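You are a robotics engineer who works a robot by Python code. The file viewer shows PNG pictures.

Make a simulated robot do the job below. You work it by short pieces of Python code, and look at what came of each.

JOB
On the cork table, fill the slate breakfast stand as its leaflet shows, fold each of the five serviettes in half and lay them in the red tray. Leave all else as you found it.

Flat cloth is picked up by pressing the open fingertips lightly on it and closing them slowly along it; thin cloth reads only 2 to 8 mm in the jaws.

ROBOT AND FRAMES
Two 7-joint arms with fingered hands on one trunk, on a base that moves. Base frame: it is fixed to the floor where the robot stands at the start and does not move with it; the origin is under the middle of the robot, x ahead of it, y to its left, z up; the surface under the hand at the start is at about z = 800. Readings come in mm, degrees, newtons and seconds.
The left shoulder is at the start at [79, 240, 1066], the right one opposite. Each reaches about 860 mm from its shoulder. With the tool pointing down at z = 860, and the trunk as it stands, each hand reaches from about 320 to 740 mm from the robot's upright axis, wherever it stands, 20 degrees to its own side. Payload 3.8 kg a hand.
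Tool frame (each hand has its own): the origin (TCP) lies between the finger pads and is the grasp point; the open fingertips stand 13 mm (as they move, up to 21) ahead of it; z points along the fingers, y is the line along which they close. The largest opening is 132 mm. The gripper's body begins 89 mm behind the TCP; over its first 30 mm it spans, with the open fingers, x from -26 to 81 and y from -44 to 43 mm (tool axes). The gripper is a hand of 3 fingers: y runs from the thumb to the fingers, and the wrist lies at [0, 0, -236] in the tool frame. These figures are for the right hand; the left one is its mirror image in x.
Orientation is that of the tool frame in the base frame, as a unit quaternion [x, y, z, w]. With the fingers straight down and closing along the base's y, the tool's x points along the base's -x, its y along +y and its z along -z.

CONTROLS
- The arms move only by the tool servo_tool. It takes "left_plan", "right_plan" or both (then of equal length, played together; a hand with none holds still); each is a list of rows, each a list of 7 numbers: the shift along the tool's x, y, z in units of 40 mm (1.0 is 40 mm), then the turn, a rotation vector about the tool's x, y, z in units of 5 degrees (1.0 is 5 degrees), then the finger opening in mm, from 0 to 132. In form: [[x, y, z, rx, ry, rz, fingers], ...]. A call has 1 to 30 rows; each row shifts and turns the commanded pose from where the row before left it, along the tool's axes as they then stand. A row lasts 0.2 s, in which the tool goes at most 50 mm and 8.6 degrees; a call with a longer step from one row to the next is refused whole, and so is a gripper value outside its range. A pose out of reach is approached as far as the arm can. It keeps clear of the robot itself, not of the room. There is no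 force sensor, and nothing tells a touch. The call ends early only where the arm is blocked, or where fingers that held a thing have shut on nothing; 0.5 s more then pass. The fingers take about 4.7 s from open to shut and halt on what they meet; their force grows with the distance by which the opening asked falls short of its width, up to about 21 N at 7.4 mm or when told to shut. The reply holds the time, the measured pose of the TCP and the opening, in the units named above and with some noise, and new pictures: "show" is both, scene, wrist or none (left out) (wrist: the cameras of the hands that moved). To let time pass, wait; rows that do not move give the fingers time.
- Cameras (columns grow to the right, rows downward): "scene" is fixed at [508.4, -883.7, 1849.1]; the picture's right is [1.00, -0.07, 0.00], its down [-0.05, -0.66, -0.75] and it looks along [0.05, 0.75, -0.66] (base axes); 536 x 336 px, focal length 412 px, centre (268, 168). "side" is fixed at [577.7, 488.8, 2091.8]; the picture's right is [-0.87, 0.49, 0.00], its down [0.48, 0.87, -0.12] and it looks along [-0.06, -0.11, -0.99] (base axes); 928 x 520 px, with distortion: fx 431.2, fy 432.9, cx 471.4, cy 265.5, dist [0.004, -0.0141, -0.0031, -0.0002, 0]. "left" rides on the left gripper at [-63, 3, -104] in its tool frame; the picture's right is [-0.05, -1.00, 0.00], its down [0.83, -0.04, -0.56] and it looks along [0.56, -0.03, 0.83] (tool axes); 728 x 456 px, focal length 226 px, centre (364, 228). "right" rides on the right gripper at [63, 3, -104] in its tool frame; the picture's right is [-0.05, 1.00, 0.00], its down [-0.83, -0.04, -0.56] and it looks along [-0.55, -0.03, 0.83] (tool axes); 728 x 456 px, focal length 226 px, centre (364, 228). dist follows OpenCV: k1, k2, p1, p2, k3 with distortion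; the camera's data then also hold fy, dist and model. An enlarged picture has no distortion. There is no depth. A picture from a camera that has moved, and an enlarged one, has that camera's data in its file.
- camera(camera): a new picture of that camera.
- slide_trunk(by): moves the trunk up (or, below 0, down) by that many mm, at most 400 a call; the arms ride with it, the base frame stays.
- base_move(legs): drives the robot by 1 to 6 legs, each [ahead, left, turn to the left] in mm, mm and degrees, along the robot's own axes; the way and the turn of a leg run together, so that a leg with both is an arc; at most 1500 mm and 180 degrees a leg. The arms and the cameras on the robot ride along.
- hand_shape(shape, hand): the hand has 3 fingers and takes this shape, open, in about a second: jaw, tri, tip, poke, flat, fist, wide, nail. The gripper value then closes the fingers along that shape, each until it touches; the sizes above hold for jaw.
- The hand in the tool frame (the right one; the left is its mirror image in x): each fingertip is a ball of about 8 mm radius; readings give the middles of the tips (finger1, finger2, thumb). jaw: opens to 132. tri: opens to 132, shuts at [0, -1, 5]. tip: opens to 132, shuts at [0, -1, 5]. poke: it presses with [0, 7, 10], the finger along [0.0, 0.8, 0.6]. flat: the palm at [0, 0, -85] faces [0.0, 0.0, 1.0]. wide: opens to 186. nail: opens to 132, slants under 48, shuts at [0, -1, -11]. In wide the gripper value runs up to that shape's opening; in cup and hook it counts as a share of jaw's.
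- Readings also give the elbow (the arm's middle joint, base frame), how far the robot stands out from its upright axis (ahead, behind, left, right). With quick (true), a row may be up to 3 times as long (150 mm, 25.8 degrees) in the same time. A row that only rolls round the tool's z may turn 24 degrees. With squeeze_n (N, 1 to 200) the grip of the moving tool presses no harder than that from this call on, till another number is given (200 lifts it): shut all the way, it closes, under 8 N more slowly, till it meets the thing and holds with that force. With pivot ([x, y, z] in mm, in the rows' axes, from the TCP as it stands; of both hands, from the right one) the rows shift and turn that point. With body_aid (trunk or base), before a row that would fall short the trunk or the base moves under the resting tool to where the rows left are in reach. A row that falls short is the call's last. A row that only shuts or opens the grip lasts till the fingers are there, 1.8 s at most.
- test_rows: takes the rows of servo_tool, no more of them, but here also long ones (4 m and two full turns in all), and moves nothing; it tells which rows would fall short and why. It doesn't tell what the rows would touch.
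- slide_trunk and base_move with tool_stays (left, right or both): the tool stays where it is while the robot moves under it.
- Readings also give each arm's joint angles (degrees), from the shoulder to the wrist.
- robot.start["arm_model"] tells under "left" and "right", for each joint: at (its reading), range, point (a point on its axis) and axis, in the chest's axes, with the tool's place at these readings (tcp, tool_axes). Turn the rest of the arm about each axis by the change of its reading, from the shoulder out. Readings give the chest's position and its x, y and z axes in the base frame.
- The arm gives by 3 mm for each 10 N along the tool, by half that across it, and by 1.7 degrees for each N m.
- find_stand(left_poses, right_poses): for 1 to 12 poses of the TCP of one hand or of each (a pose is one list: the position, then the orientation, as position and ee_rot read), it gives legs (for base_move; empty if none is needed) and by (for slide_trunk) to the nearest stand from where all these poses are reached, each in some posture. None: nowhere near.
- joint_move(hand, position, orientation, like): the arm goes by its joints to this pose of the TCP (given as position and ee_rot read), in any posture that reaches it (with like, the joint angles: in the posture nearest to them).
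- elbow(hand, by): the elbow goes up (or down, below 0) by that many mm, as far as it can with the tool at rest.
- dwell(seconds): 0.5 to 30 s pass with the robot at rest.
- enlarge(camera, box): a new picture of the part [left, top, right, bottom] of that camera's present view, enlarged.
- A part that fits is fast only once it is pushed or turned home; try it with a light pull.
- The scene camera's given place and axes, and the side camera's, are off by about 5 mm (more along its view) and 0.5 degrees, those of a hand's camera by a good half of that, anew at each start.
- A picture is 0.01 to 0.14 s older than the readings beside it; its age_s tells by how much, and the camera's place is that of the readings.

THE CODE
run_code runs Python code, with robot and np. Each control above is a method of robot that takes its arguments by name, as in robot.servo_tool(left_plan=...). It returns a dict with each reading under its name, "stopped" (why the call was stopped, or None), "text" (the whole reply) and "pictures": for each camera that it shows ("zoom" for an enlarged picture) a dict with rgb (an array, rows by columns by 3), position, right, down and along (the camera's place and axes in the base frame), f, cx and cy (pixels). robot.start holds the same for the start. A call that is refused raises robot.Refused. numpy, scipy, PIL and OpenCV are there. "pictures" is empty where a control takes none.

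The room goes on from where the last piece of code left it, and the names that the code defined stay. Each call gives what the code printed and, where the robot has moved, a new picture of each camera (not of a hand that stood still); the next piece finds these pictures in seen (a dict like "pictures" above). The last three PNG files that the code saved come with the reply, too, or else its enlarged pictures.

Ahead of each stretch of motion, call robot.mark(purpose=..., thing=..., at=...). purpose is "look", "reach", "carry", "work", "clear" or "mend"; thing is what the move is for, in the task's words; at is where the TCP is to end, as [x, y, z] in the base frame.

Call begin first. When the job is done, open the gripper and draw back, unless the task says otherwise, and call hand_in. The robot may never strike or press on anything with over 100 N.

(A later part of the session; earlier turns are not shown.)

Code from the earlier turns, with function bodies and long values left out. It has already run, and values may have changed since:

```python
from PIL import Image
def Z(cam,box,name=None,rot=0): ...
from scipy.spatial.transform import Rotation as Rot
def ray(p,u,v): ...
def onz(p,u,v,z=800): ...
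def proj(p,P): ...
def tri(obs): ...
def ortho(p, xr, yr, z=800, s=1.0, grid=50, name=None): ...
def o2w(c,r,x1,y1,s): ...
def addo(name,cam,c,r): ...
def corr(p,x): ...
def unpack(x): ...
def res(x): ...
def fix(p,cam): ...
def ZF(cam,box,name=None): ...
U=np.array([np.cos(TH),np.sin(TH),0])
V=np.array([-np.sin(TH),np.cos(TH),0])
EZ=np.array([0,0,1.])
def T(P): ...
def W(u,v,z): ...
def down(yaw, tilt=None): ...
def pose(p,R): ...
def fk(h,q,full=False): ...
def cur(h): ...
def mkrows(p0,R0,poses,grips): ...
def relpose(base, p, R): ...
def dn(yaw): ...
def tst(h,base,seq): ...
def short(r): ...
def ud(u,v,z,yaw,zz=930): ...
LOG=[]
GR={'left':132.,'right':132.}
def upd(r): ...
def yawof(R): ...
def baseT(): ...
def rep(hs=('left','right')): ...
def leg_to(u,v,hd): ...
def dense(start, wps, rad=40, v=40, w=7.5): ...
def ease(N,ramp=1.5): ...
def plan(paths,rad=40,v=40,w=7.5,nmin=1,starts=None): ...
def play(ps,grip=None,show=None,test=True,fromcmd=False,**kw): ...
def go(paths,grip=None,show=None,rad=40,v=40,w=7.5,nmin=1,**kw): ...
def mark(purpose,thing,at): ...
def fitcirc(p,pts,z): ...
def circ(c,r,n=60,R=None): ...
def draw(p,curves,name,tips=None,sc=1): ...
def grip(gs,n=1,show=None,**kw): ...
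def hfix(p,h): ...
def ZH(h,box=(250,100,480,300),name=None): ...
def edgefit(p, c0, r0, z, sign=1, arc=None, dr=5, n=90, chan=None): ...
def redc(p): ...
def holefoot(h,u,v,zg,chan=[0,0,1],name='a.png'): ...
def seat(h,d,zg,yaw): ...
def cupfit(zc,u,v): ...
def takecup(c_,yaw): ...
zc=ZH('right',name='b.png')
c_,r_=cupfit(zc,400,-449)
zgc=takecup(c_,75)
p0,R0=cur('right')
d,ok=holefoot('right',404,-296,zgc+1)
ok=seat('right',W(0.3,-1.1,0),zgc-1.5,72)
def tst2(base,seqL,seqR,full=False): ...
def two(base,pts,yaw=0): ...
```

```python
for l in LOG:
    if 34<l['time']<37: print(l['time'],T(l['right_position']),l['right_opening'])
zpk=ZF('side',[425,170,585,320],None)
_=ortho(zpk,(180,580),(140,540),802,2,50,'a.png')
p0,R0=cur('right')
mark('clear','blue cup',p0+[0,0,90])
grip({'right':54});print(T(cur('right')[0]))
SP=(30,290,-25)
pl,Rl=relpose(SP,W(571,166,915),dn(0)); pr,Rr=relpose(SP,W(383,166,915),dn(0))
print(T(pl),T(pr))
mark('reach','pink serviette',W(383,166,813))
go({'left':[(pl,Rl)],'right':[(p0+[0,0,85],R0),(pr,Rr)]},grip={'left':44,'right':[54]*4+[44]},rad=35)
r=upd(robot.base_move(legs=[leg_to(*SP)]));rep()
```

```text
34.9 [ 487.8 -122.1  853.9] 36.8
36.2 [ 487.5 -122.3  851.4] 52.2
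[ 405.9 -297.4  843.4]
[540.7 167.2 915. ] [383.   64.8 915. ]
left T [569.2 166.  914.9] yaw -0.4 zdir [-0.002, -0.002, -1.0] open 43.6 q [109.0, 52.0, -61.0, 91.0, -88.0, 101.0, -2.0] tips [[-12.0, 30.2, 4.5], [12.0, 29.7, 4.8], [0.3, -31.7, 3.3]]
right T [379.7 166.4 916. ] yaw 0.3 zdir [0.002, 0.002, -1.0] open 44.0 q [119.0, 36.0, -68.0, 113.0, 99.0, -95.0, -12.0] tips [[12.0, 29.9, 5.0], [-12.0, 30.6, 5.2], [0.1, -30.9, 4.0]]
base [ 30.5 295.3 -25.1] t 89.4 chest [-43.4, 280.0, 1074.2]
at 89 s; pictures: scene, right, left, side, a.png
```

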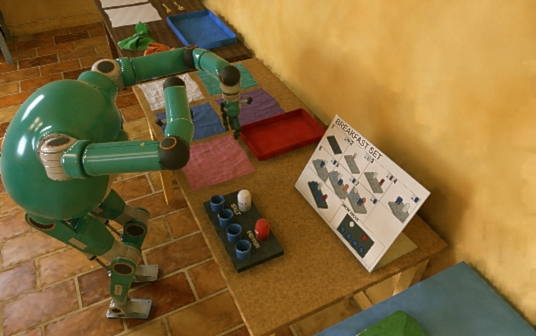

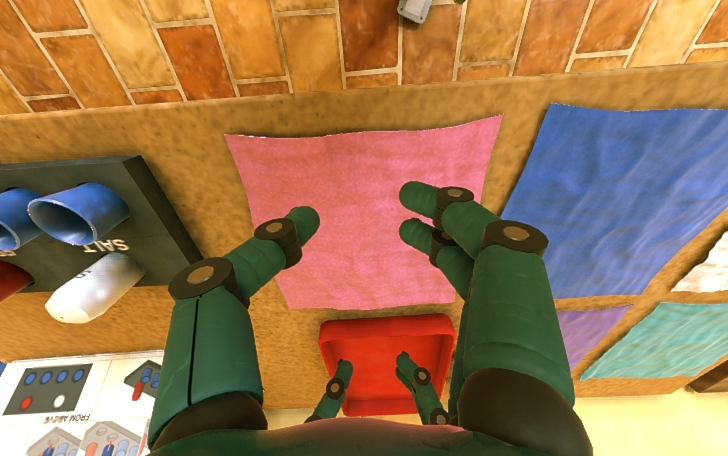

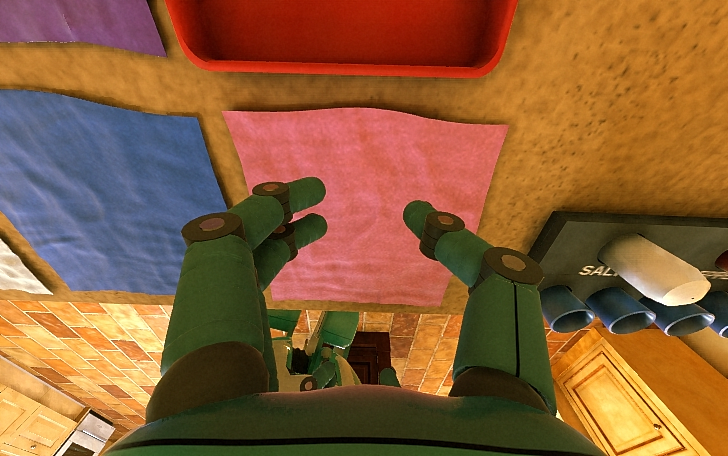

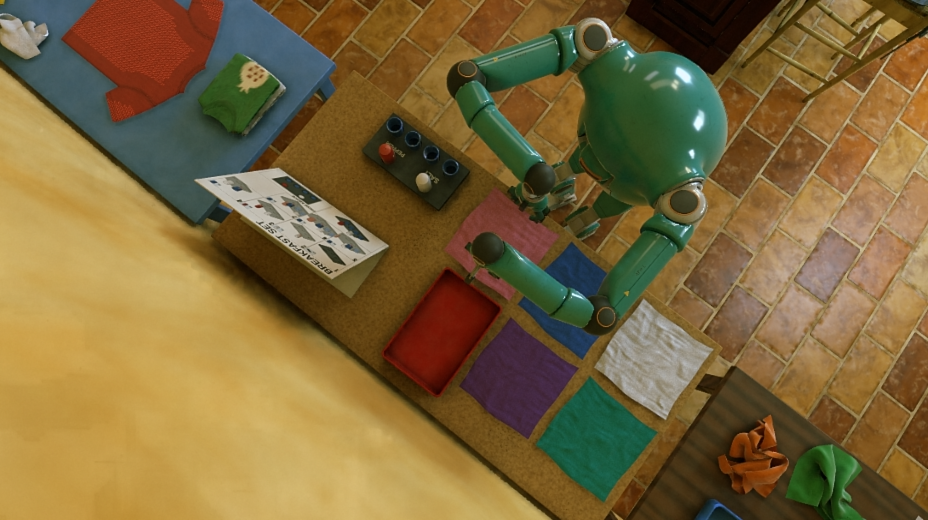

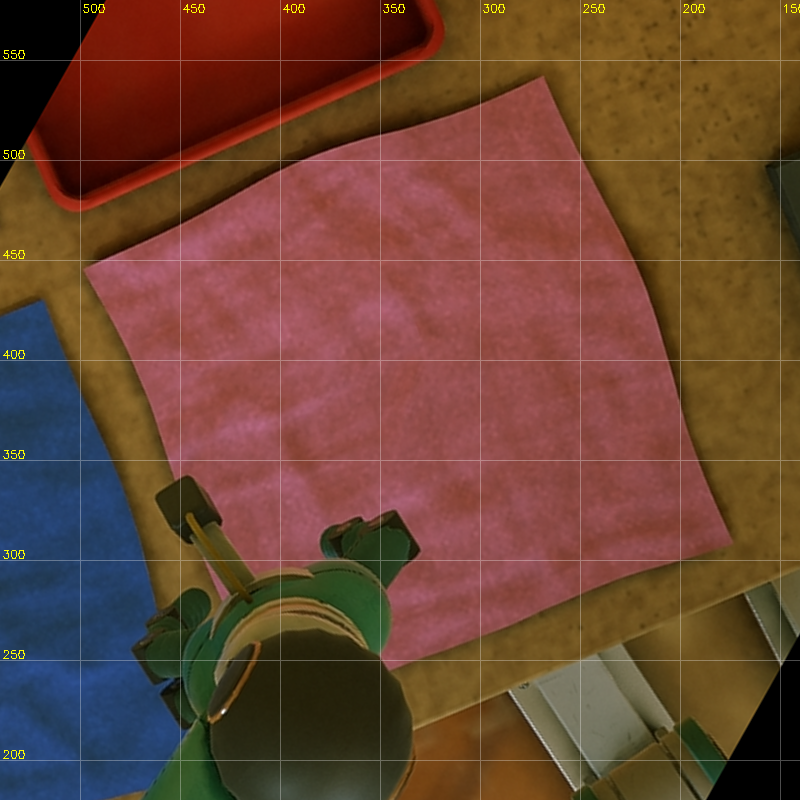

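```python
pR=hfix(seen['right'],'right');pL=hfix(seen['left'],'left')
for n,a,b in [('NR',(223,134),(442,305)),('NL',(503,114),(272,300)),('FR',(288,309),(509,125)),('FL',(456,302),(222,111))]:
    X,e=tri([(pR,*a),(pL,*b)]);print(n,T(X),e,'R',T(onz(pR,*a,802)),'L',T(onz(pL,*b,802)))
def orthoT(p,ur,vr,z=800,s=1.0,grid=50,name=None):
    q=dict(p);Rm=np.stack([U,V,EZ])
    for k in('position','right','down','along'): q[k]=Rm@np.array(p[k])
    return ortho(q,ur,vr,z,s,grid,name)
a=orthoT(pR,(330,680),(0,330),802,2.2);b=orthoT(pL,(330,680),(0,330),802,2.2)
Image.fromarray(np.hstack([a,b])).save('a.png')
_=ZF('scene',[195,175,295,280],'b.png')
```

```text
NR [353.3  39.8 800.8] [1.5, 1.5] R [353.   42.3 802. ] L [353.9  38.8 802. ]
NL [348.7 293.  797.8] [0.5, 0.5] R [348.1 291.2 802. ] L [354.4 290.1 802. ]
FR [602.6  42.1 804.5] [1.6, 1.6] R [604.9  42.5 802. ] L [602.2  38.7 802. ]
FL [601.2 293.3 800. ] [3.4, 3.4] R [600.7 296.  802. ] L [601.7 288.3 802. ]
at 89 s; pictures: a.png, b.png
```

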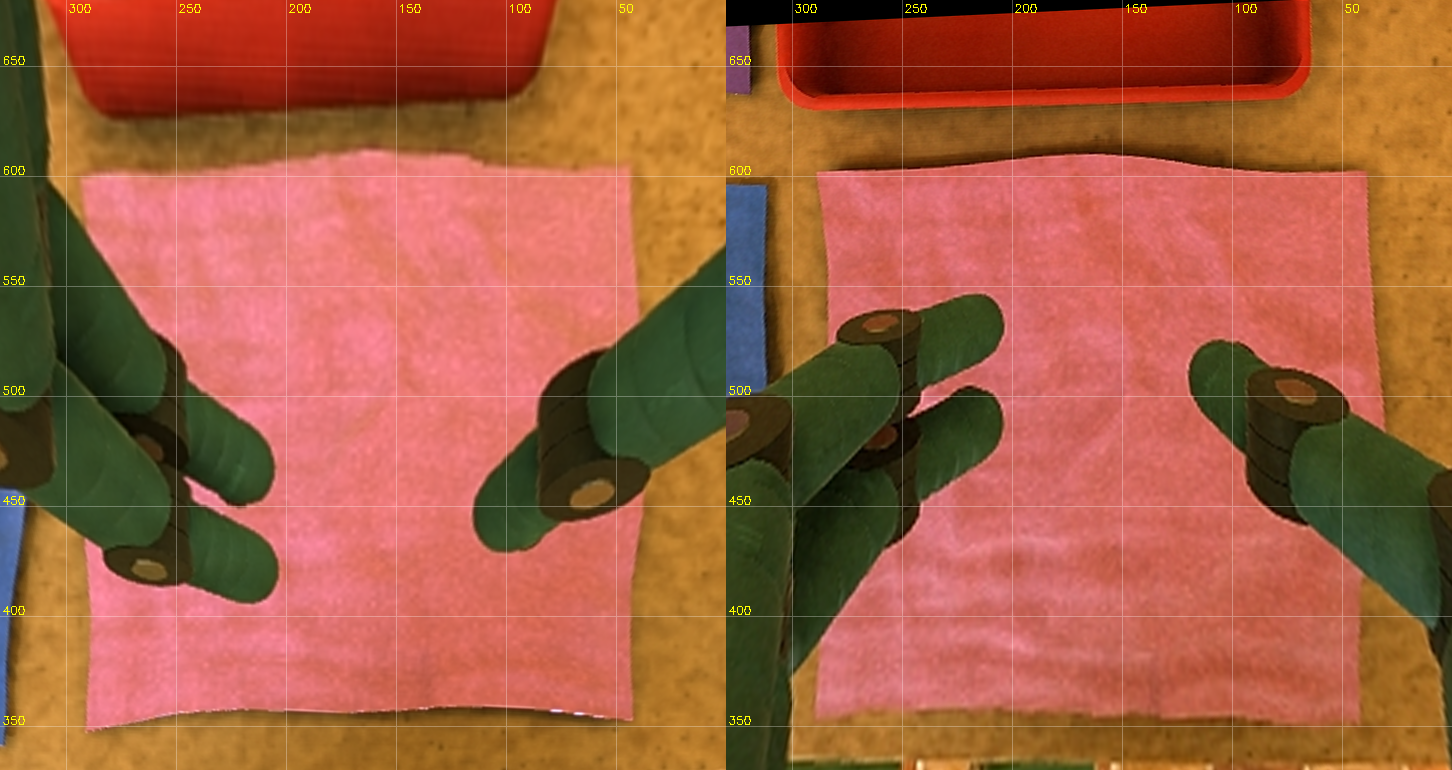

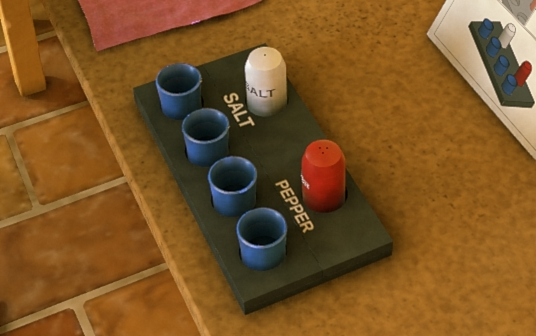

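```python
gl,gr=W(578,162.5,813),W(388,166,813)
mark('reach','pink serviette',gr)
go({'left':[(gl+[0,0,40],dn(0),30),(gl+[0,0,12],dn(0),20),(gl,dn(0),6)],'right':[(gr+[0,0,40],dn(0),30),(gr+[0,0,12],dn(0),20),(gr,dn(0),6)]},rad=15)
rep()
a=ZH('left',(230,110,500,280),'a.png');b=ZH('right',(230,110,500,280),'b.png')
```

```text
left T [578.3 162.3 817. ] yaw 0.1 zdir [-0.001, -0.006, -1.0] open 44.2 q [100.0, 50.0, -65.0, 90.0, -96.0, 92.0, -4.0] tips [[-12.0, 30.2, 4.5], [12.0, 29.7, 4.8], [0.3, -31.7, 3.3]]
right T [387.8 166.4 813.5] yaw -0.1 zdir [0.003, 0.004, -1.0] open 44.0 q [110.0, 34.0, -76.0, 112.0, 86.0, -88.0, -13.0] tips [[12.0, 29.9, 5.0], [-12.0, 30.6, 5.2], [0.1, -30.9, 4.0]]
base [ 30.5 295.5 -25.1] t 91.2 chest [-44.1, 280.6, 1074.3]
at 91 s; pictures: scene, right, left, side, a.png, b.png
```

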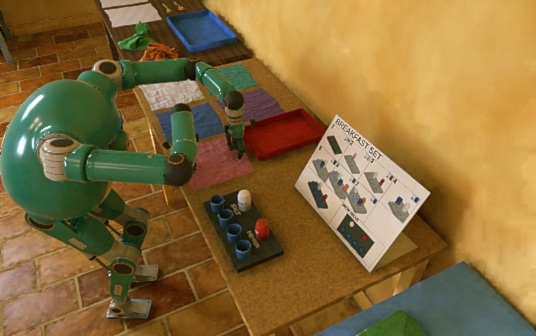

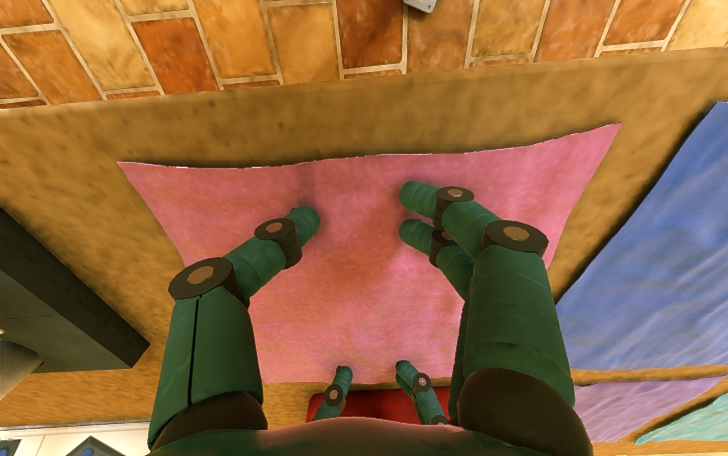

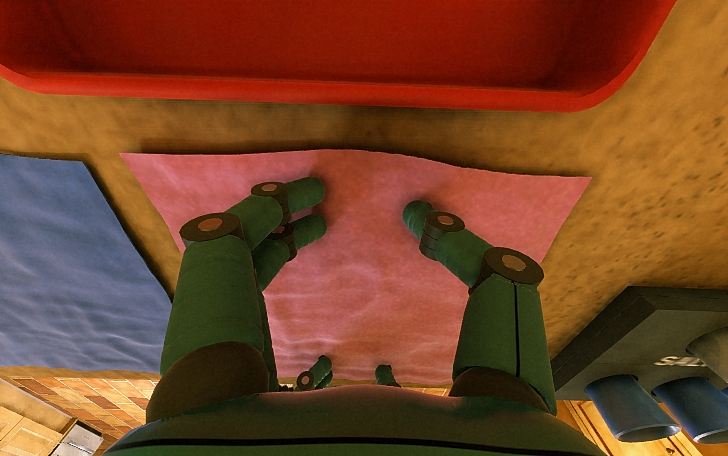

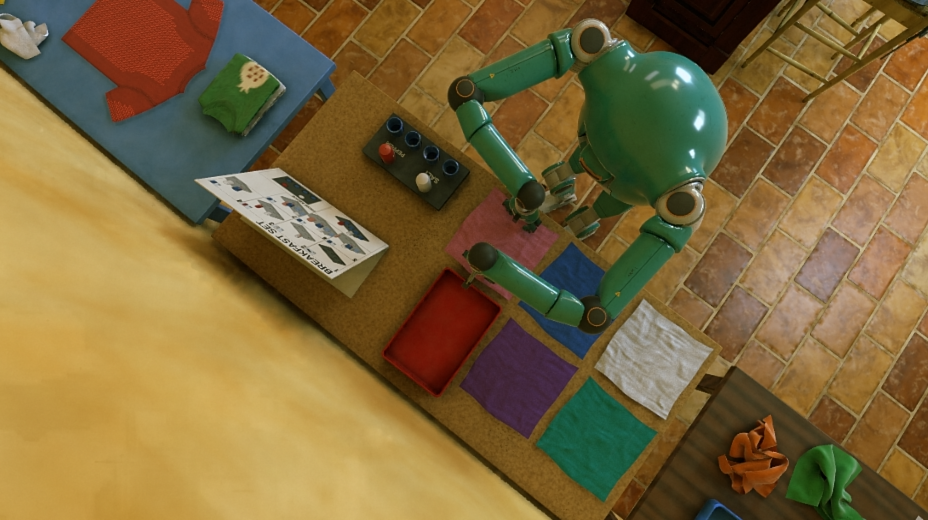

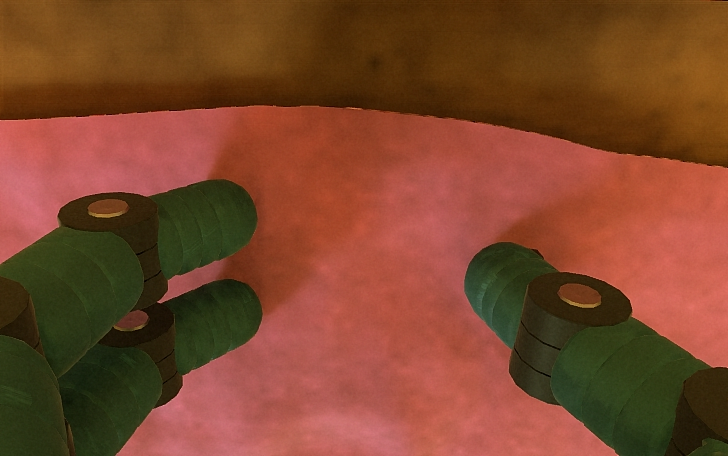

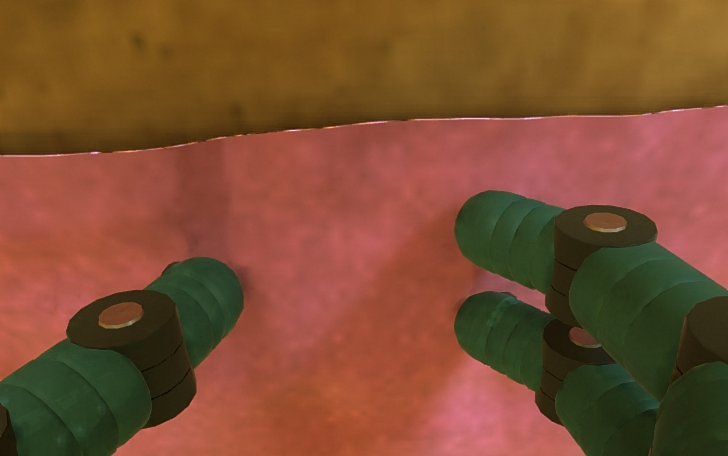

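```python
def rel(rows,show=None,**kw):
    # rows: {hand:[[dx,dy,dz mm, rx,ry,rz deg, grip],...]}
    a={h+'_plan':[[r[0]/40,r[1]/40,r[2]/40,r[3]/5,r[4]/5,r[5]/5,float(r[6])] for r in rs] for h,rs in rows.items()}
    a={k:[[float(x) for x in r] for r in v] for k,v in a.items()}
    if show:a['show']=show
    r=upd(robot.servo_tool(**a,**kw))
    for h,rs in rows.items(): GR[h]=float(rs[-1][6])
    return r
mark('work','pink serviette',gr)
rel({'left':[[0,0,-1.5,-1.4,0,0,44]],'right':[[0,0,3,-0.9,0,0,44]]});rep()
```

```text
left T [578.3 161.8 817.2] yaw 0.1 zdir [0.005, 0.015, -1.0] open 43.4 q [101.0, 49.0, -66.0, 89.0, -96.0, 93.0, -3.0] tips [[-12.9, 29.9, 5.9], [12.1, 30.1, 6.0], [0.1, -30.1, 4.3]]
right T [388.1 166.3 811.7] yaw -0.2 zdir [0.0, 0.012, -1.0] open 44.8 q [109.0, 34.0, -76.0, 112.0, 86.0, -88.0, -14.0] tips [[12.0, 29.9, 5.0], [-12.0, 30.6, 5.2], [0.1, -30.9, 4.0]]
base [ 30.5 295.5 -25.1] t 91.9 chest [-44.0, 280.6, 1074.3]
at 92 s; pictures: scene, side
```

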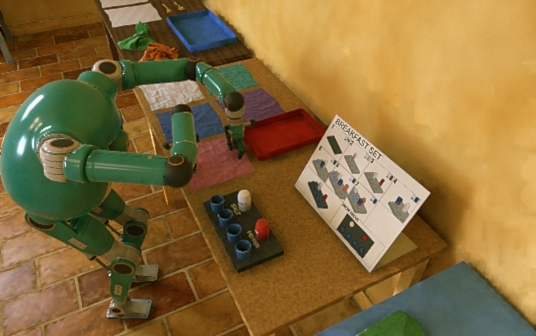

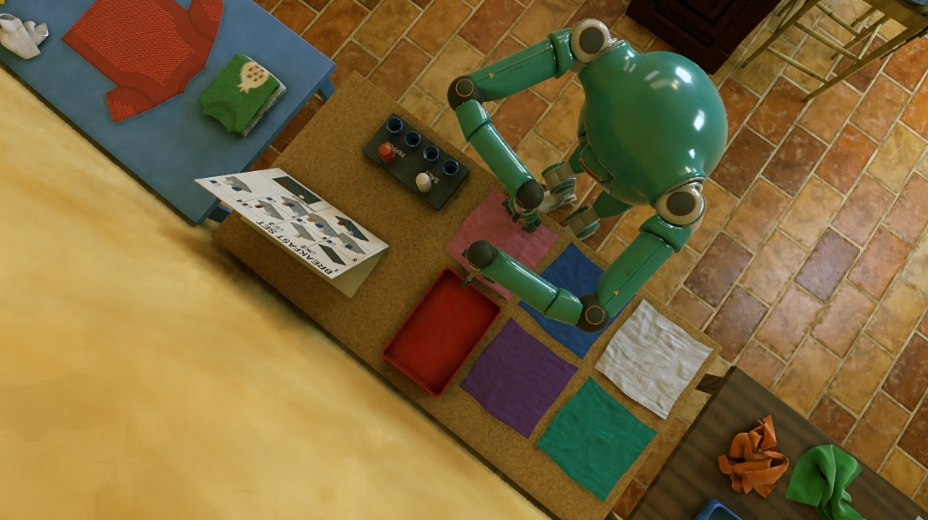

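```python
gs=[40,36,32,28,24,20]
rel({'left':[[0,0,0,-0.12,0,0,g] for g in gs],'right':[[0,0,1. if i==0 else 0,-0.12,0,0,g] for i,g in enumerate(gs)]},squeeze_n=20);rep()
a=ZH('left',(230,110,500,280),'a.png');b=ZH('right',(230,110,500,280),'b.png')
pR=hfix(robot.camera(camera='right')['pictures']['right'],'right');pL=hfix(robot.camera(camera='left')['pictures']['left'],'left')
a=orthoT(pR,(330,680),(0,330),800,2.2);b=orthoT(pL,(330,680),(0,330),803,2.2)
Image.fromarray(np.hstack([a,b])).save('c.png')
```

```text
left T [577.8 163.  815.7] yaw 0.1 zdir [-0.001, 0.037, -0.999] open 13.2 q [101.0, 48.0, -66.0, 88.0, -96.0, 94.0, -4.0] tips [[-12.3, 11.3, 3.3], [11.4, 10.7, 4.3], [0.3, -12.7, 2.6]]
right T [388.3 167.4 811.9] yaw -0.1 zdir [0.002, 0.032, -0.999] open 19.6 q [109.0, 34.0, -75.0, 112.0, 86.0, -87.0, -14.0] tips [[12.4, 17.7, 4.9], [-12.0, 16.9, 4.9], [0.1, -16.0, 3.4]]
base [ 30.6 295.6 -25.1] t 93.6 chest [-43.9, 280.9, 1074.3]
at 94 s; pictures: scene, right, left, side, a.png, b.png, c.png
```

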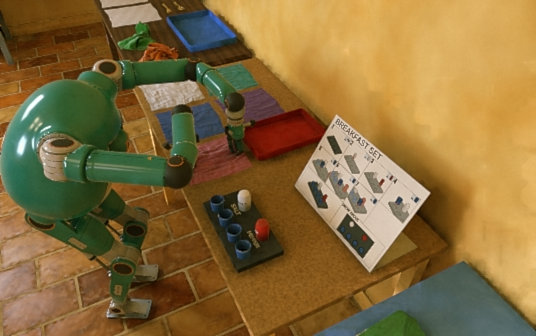

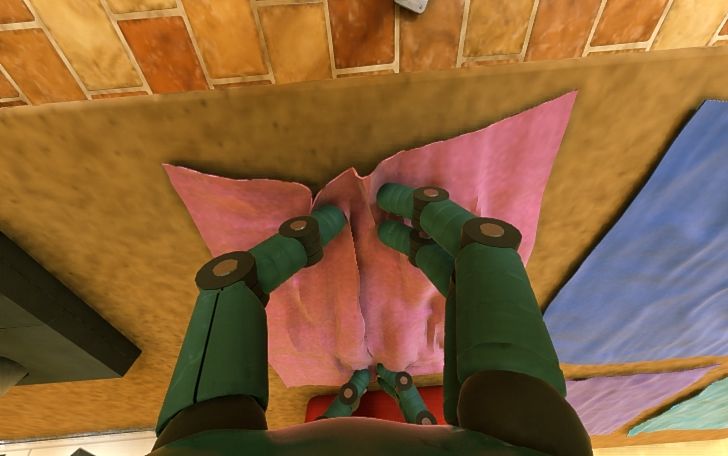

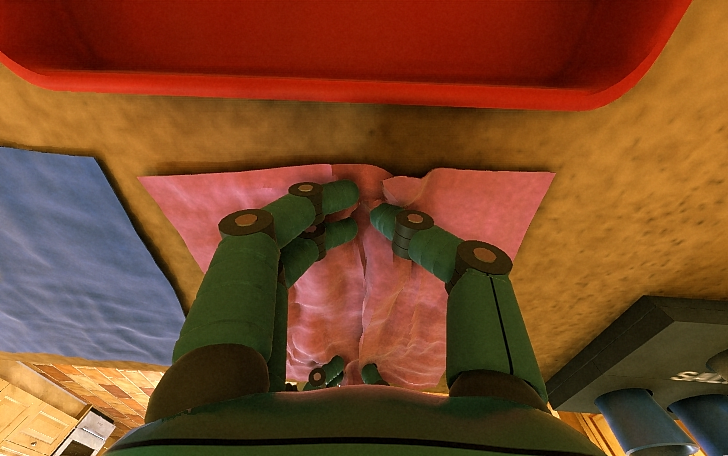

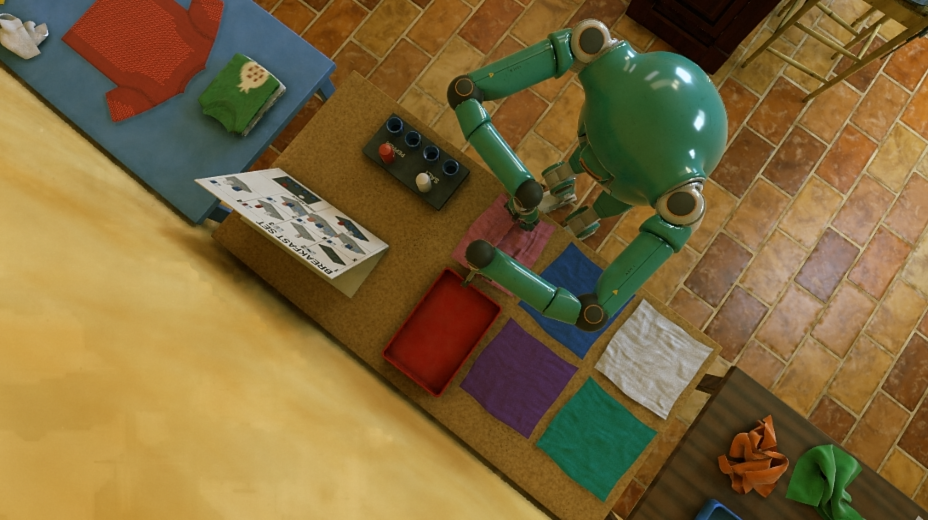

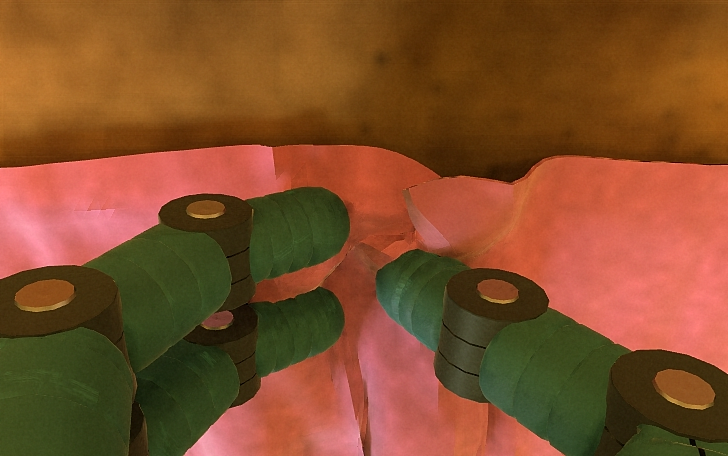

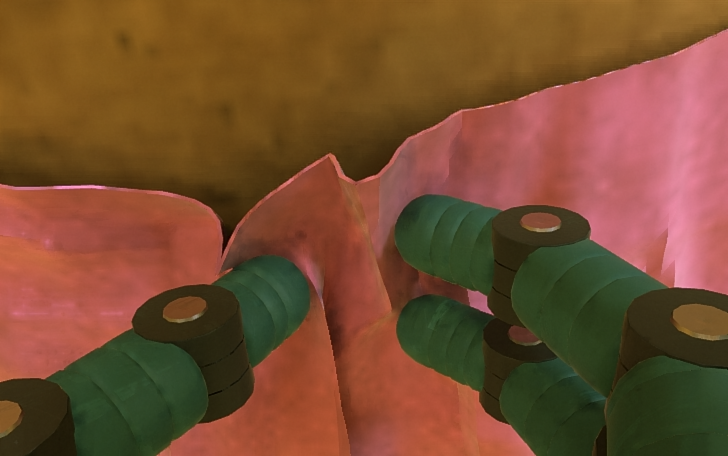

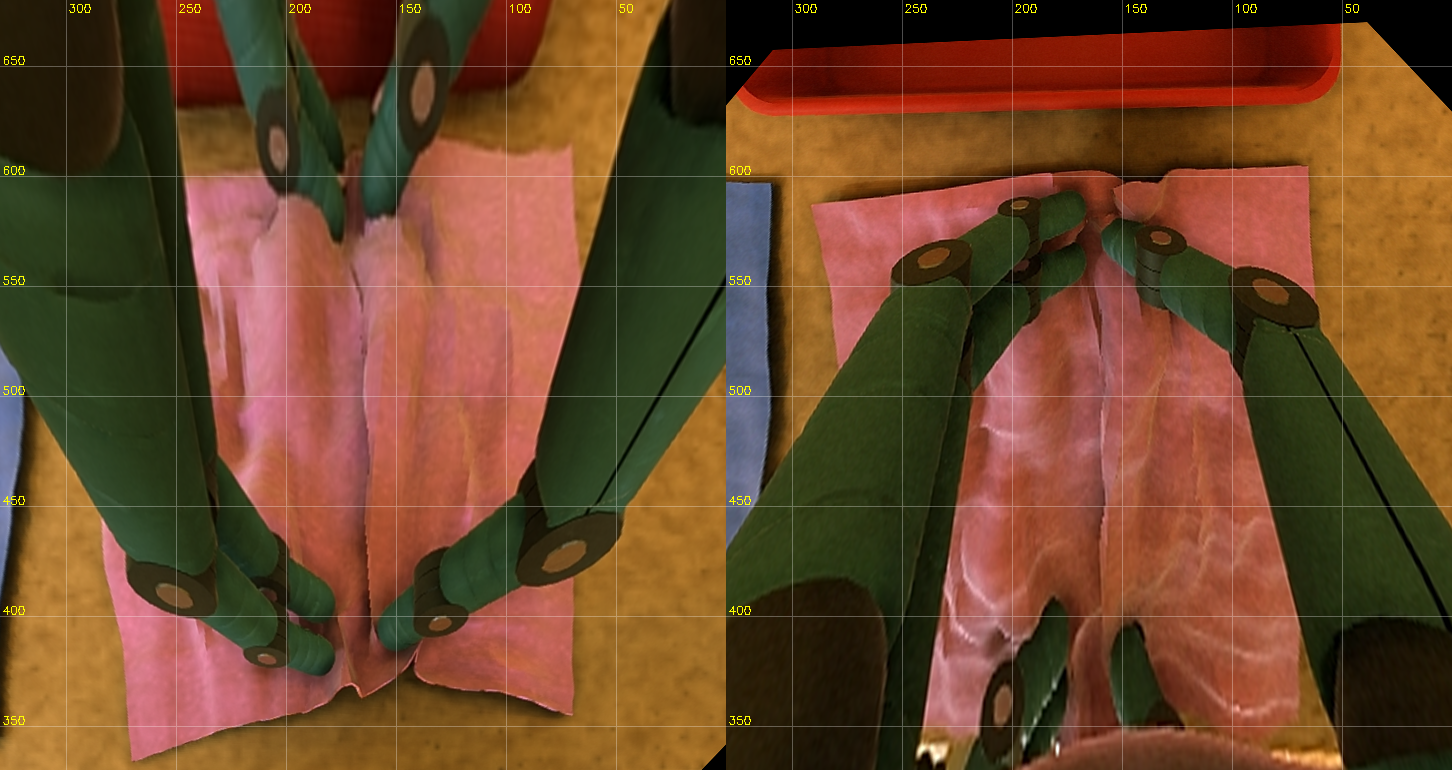

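```python
rel({'left':[[0,0,0,0,0,0,g] for g in (12,8,4,0)],'right':[[0,0,0,0,0,0,g] for g in (14,9,4,0)]});rep()
a=ZH('left',(230,110,500,280),'a.png');b=ZH('right',(230,110,500,280),'b.png')
```

```text
left T [577.6 163.3 815.8] yaw 0.1 zdir [-0.0, 0.039, -0.999] open 4.8 q [101.0, 48.0, -66.0, 88.0, -96.0, 94.0, -4.0] tips [[-11.6, 5.5, 2.8], [12.7, 3.0, 1.6], [-0.4, -1.6, -1.2]]
right T [388.  167.1 810.9] yaw -0.1 zdir [0.0, 0.033, -0.999] open 6.0 q [108.0, 34.0, -75.0, 112.0, 86.0, -87.0, -14.0] tips [[12.0, 8.2, 4.0], [-12.0, 8.1, 4.2], [-0.5, -6.0, 1.7]]
base [ 30.5 295.5 -25.1] t 95.4 chest [-43.9, 280.7, 1074.3]
at 95 s; pictures: scene, right, left, side, a.png, b.png
```

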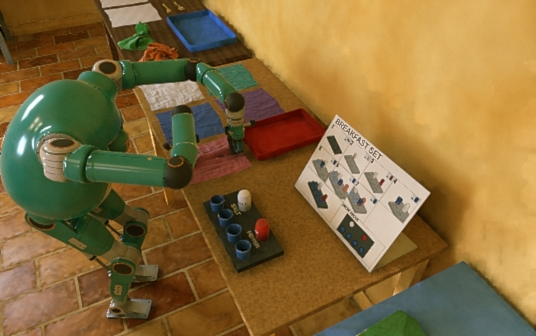

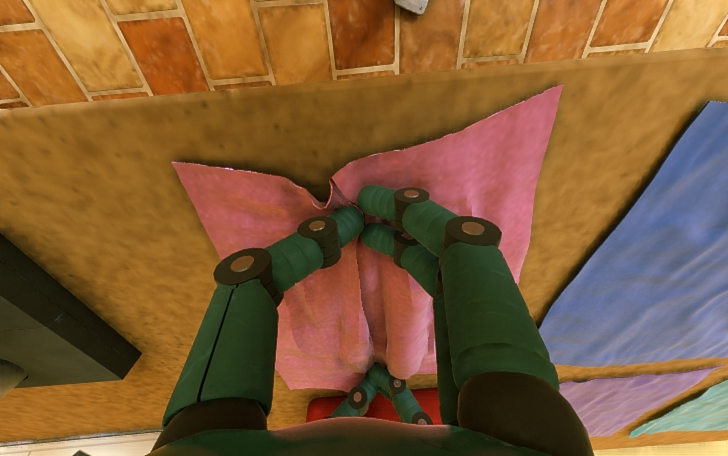

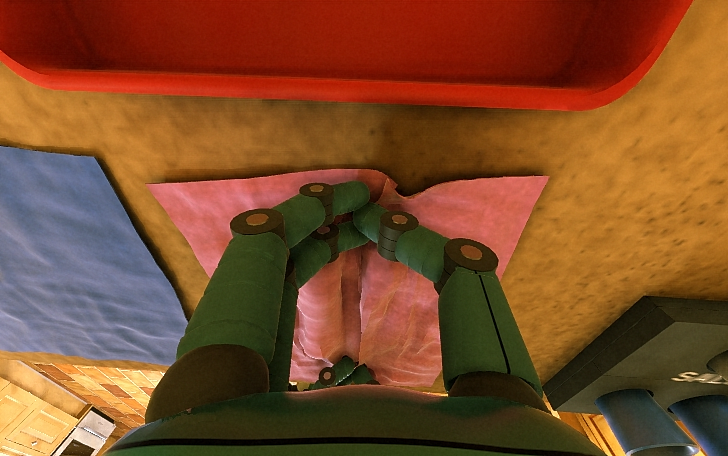

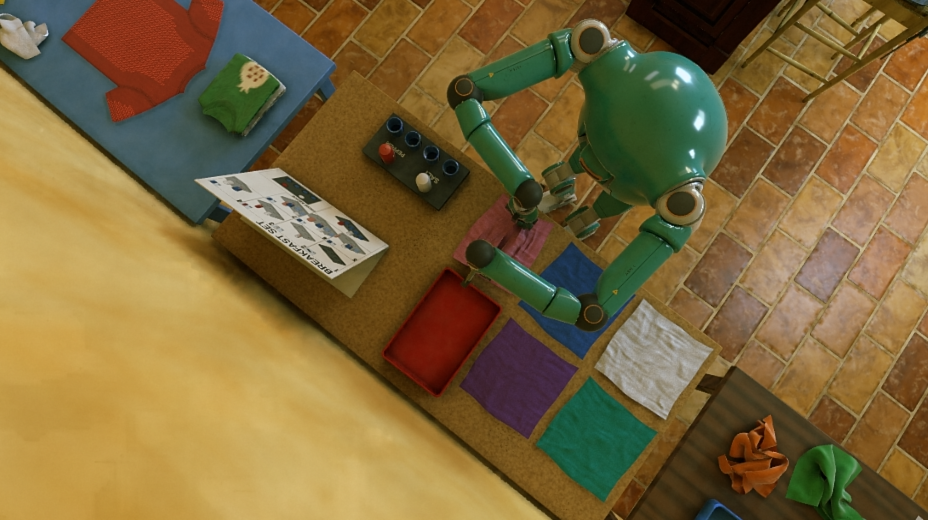

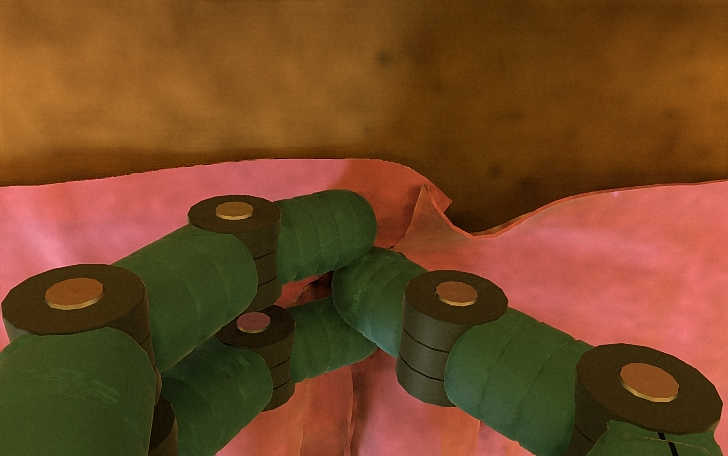

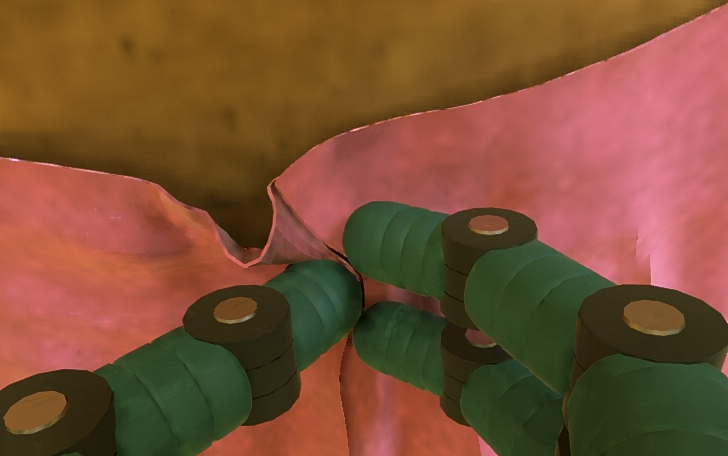

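```python
gl,gr=W(579,164,965),W(387,166,965)
mark('work','pink serviette',gr)
pl,pr=cur('left')[0],cur('right')[0]
go({'left':[(pl+[0,0,30],dn(0),10),(gl,dn(0),22)],'right':[(pr+[0,0,30],dn(0),10),(gr,dn(0),22)]},rad=10)
rep()
a=ZF('scene',[165,80,285,200],'a.png')
```

```text
left T [579.1 164.3 963.9] yaw -0.2 zdir [-0.0, -0.002, -1.0] open 0.0 q [117.0, 53.0, -66.0, 86.0, -82.0, 102.0, -5.0] tips [[-12.0, 3.2, 2.9], [12.1, 3.1, 4.2], [0.4, -4.1, 0.3]]
right T [386.4 165.7 963.8] yaw -0.2 zdir [0.002, -0.002, -1.0] open 1.6 q [123.0, 37.0, -64.0, 108.0, 104.0, -99.0, -14.0] tips [[12.1, 4.2, 3.2], [-11.6, 7.1, 3.9], [-0.4, -5.0, 2.0]]
base [ 30.5 295.5 -25.1] t 98.1 chest [-43.5, 280.7, 1074.2]
at 98 s; pictures: scene, right, left, side, a.png
```

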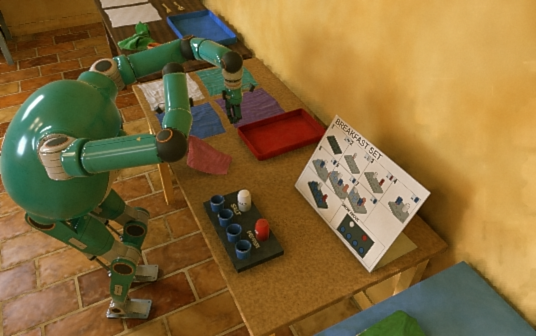

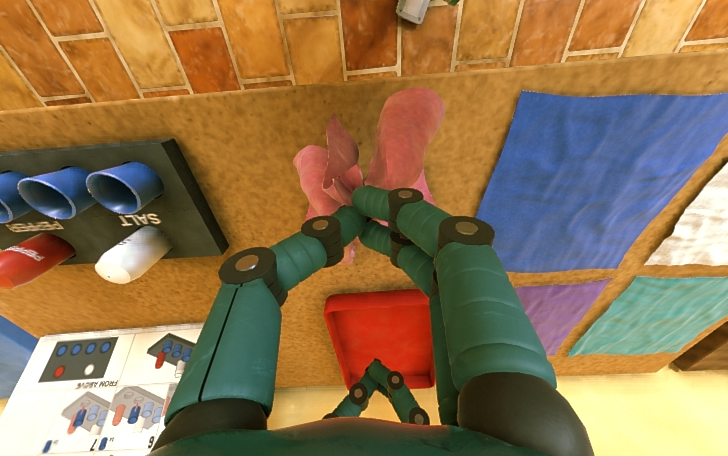

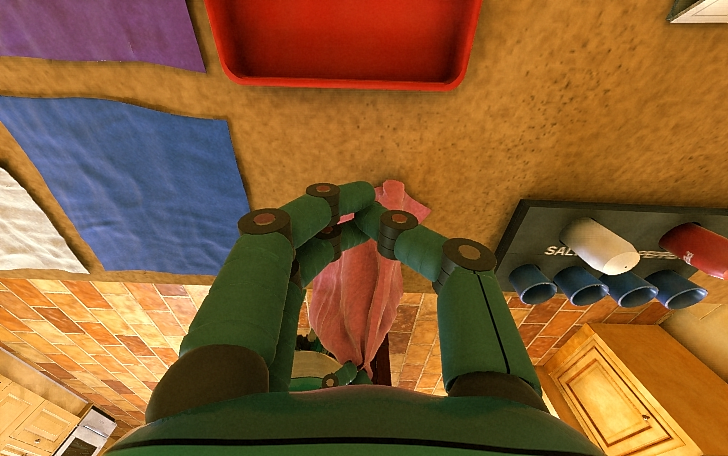

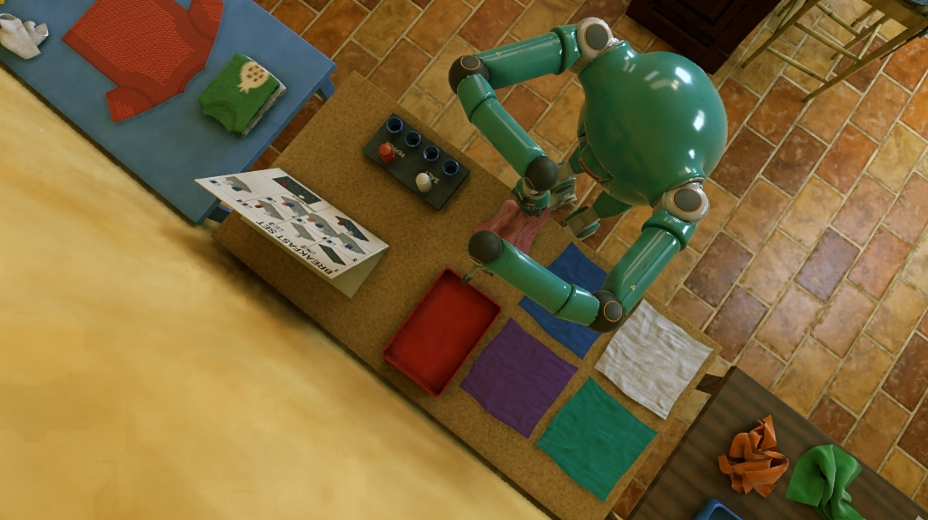

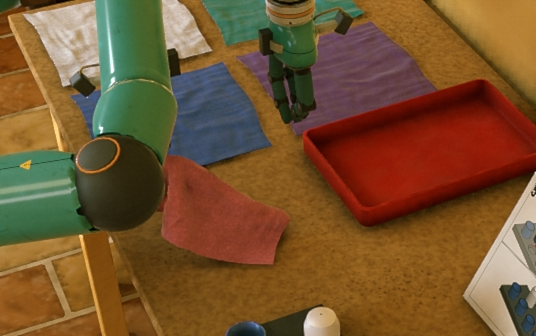

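```python
sa=ZF('scene',[175,125,245,190],'a.png')
sb=ZF('side',[455,170,575,280],'b.png')
sc=ZH('left',(270,150,460,400),'c.png')
```

```text
at 99 s; pictures: a.png, b.png, c.png
```

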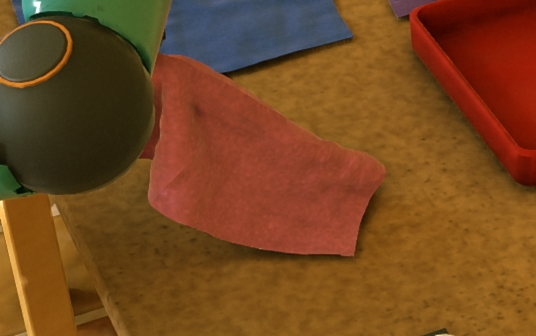

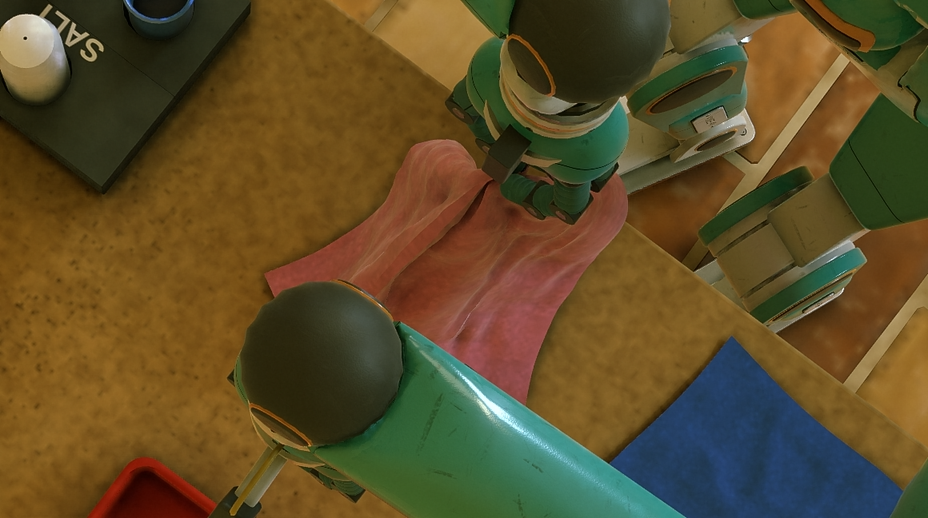

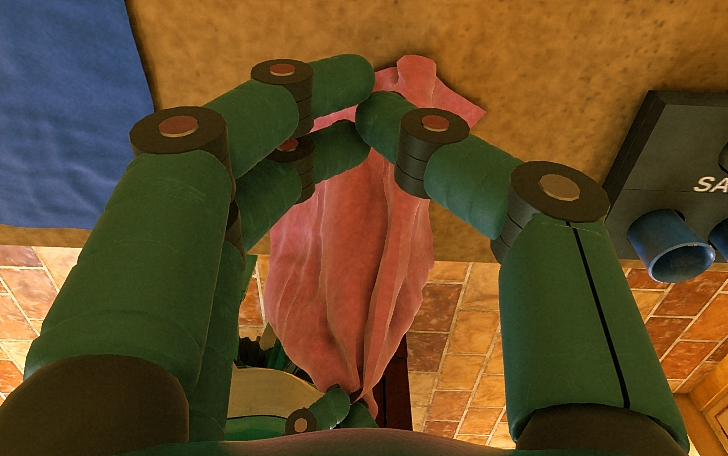

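```python
sd=ZH('right',(260,70,470,280),'a.png')
```

```text
at 99 s; pictures: a.png
```

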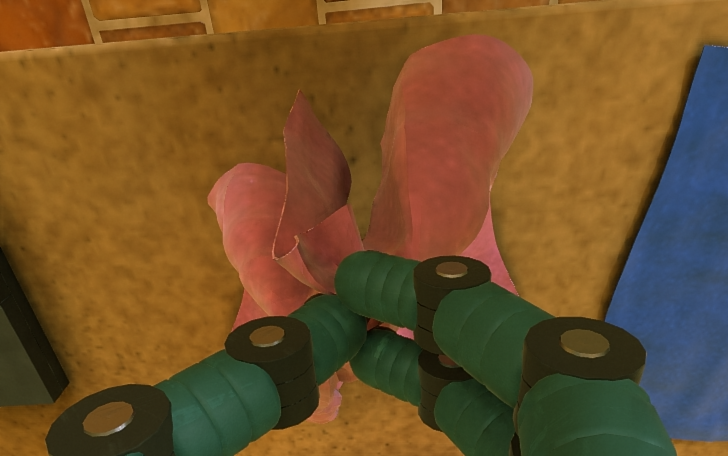

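```python
print('FR corner',[ (T(x) if np.ndim(x)==1 and len(x)==3 and x[2]>100 else x) for x in tri([(sa,355,255),(sb,265,274),(sc,487,112)])])
X,e=tri([(sa,383,166),(sc,417,57)]);print('ridge end',T(X),e)
for q in [(376,72),(315,120),(300,135)]: print(q,T(onz(sc,*q,803)))
print('left edge',[T(onz(sb,*q,803)) for q in [(527,400),(533,360),(560,305)]])
a=orthoT(sb,(300,650),(0,330),803,2.2);b=orthoT(hfix(seen['left'],'left'),(300,650),(0,330),803,2.2)
Image.fromarray(np.hstack([a,b])).save('a.png')
```

```text
FR corner [array([497.3,  68. , 801.2]), [2.4, 2.1, 1.6]]
ridge end [545.8 126.7 822.2] [1.6, 1.6]
(376, 72) [524.3 151.4 803. ]
(315, 120) [483.7 194.1 803. ]
(300, 135) [469.8 205.6 803. ]
left edge [array([458.7, 251.9, 803. ]), array([435.7, 239.3, 803. ]), array([396.6, 231.4, 803. ])]
at 99 s; pictures: a.png
```

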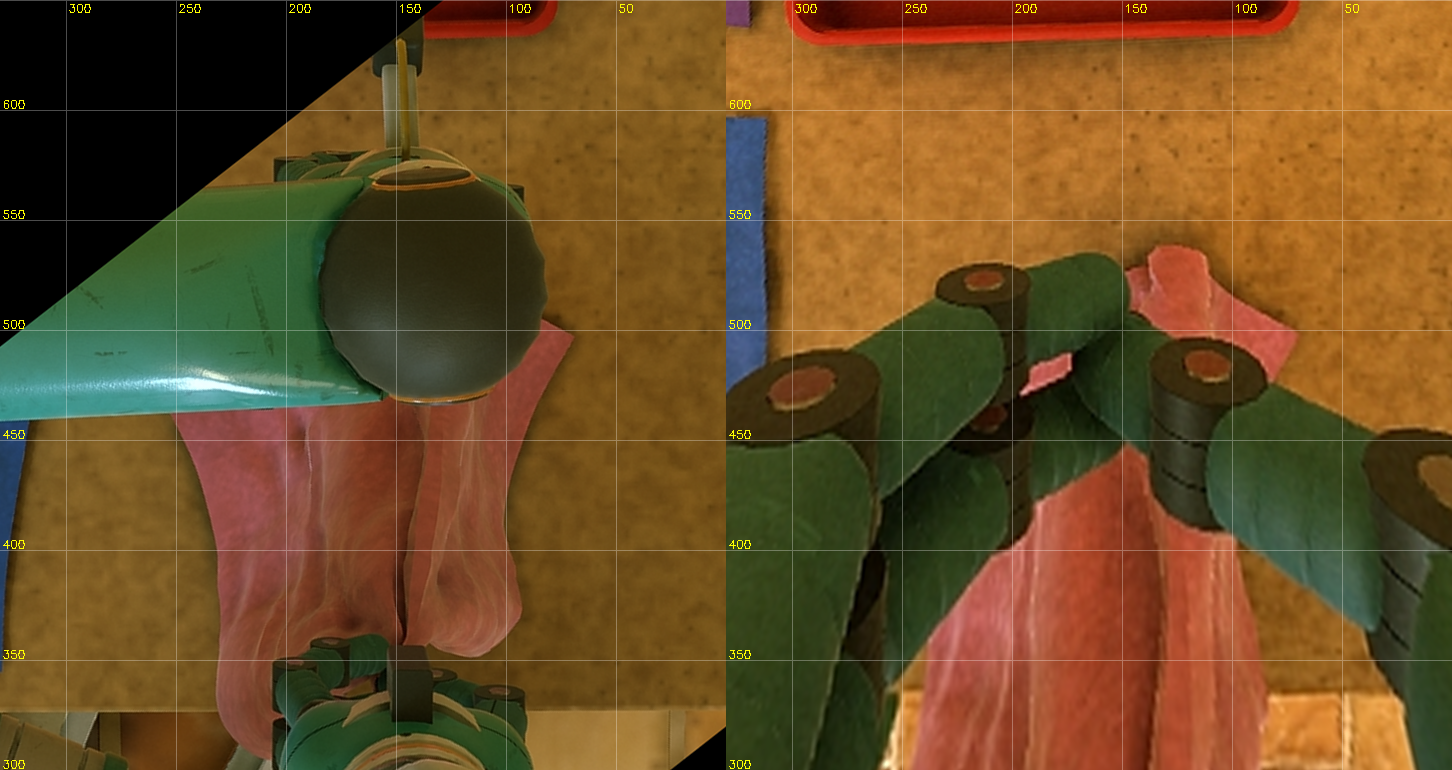

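```python
mark('mend','pink serviette',W(510,158,815))
go({'left':[(W(525,160,895),dn(0))],'right':[(W(338,166,880),dn(0))]},grip={'left':76},v=9,nmin=13)
rep()
sc=ZH('left',(220,90,510,380),'a.png')
sa=ZF('scene',[170,125,250,195],'b.png')
pL=hfix(robot.camera(camera='left')['pictures']['left'],'left')
_=orthoT(pL,(330,620),(0,330),803,3,50,'c.png')
```

```text
left T [525.8 159.1 894.8] yaw 0.3 zdir [-0.002, -0.002, -1.0] open 75.6 q [111.0, 53.0, -68.0, 100.0, -86.0, 95.0, 7.0] tips [[-11.7, 45.2, 5.3], [12.4, 45.2, 6.2], [-0.2, -46.5, 4.3]]
right T [337.8 165.1 879.1] yaw 0.3 zdir [0.002, -0.002, -1.0] open 1.6 q [116.0, 38.0, -70.0, 123.0, 95.0, -92.0, -5.0] tips [[12.1, 4.2, 3.2], [-11.9, 5.5, 3.6], [-0.4, -5.0, 2.0]]
base [ 30.5 295.5 -25.1] t 101.5 chest [-43.3, 280.6, 1073.6]
at 101 s; pictures: scene, right, left, side, a.png, b.png, c.png
```

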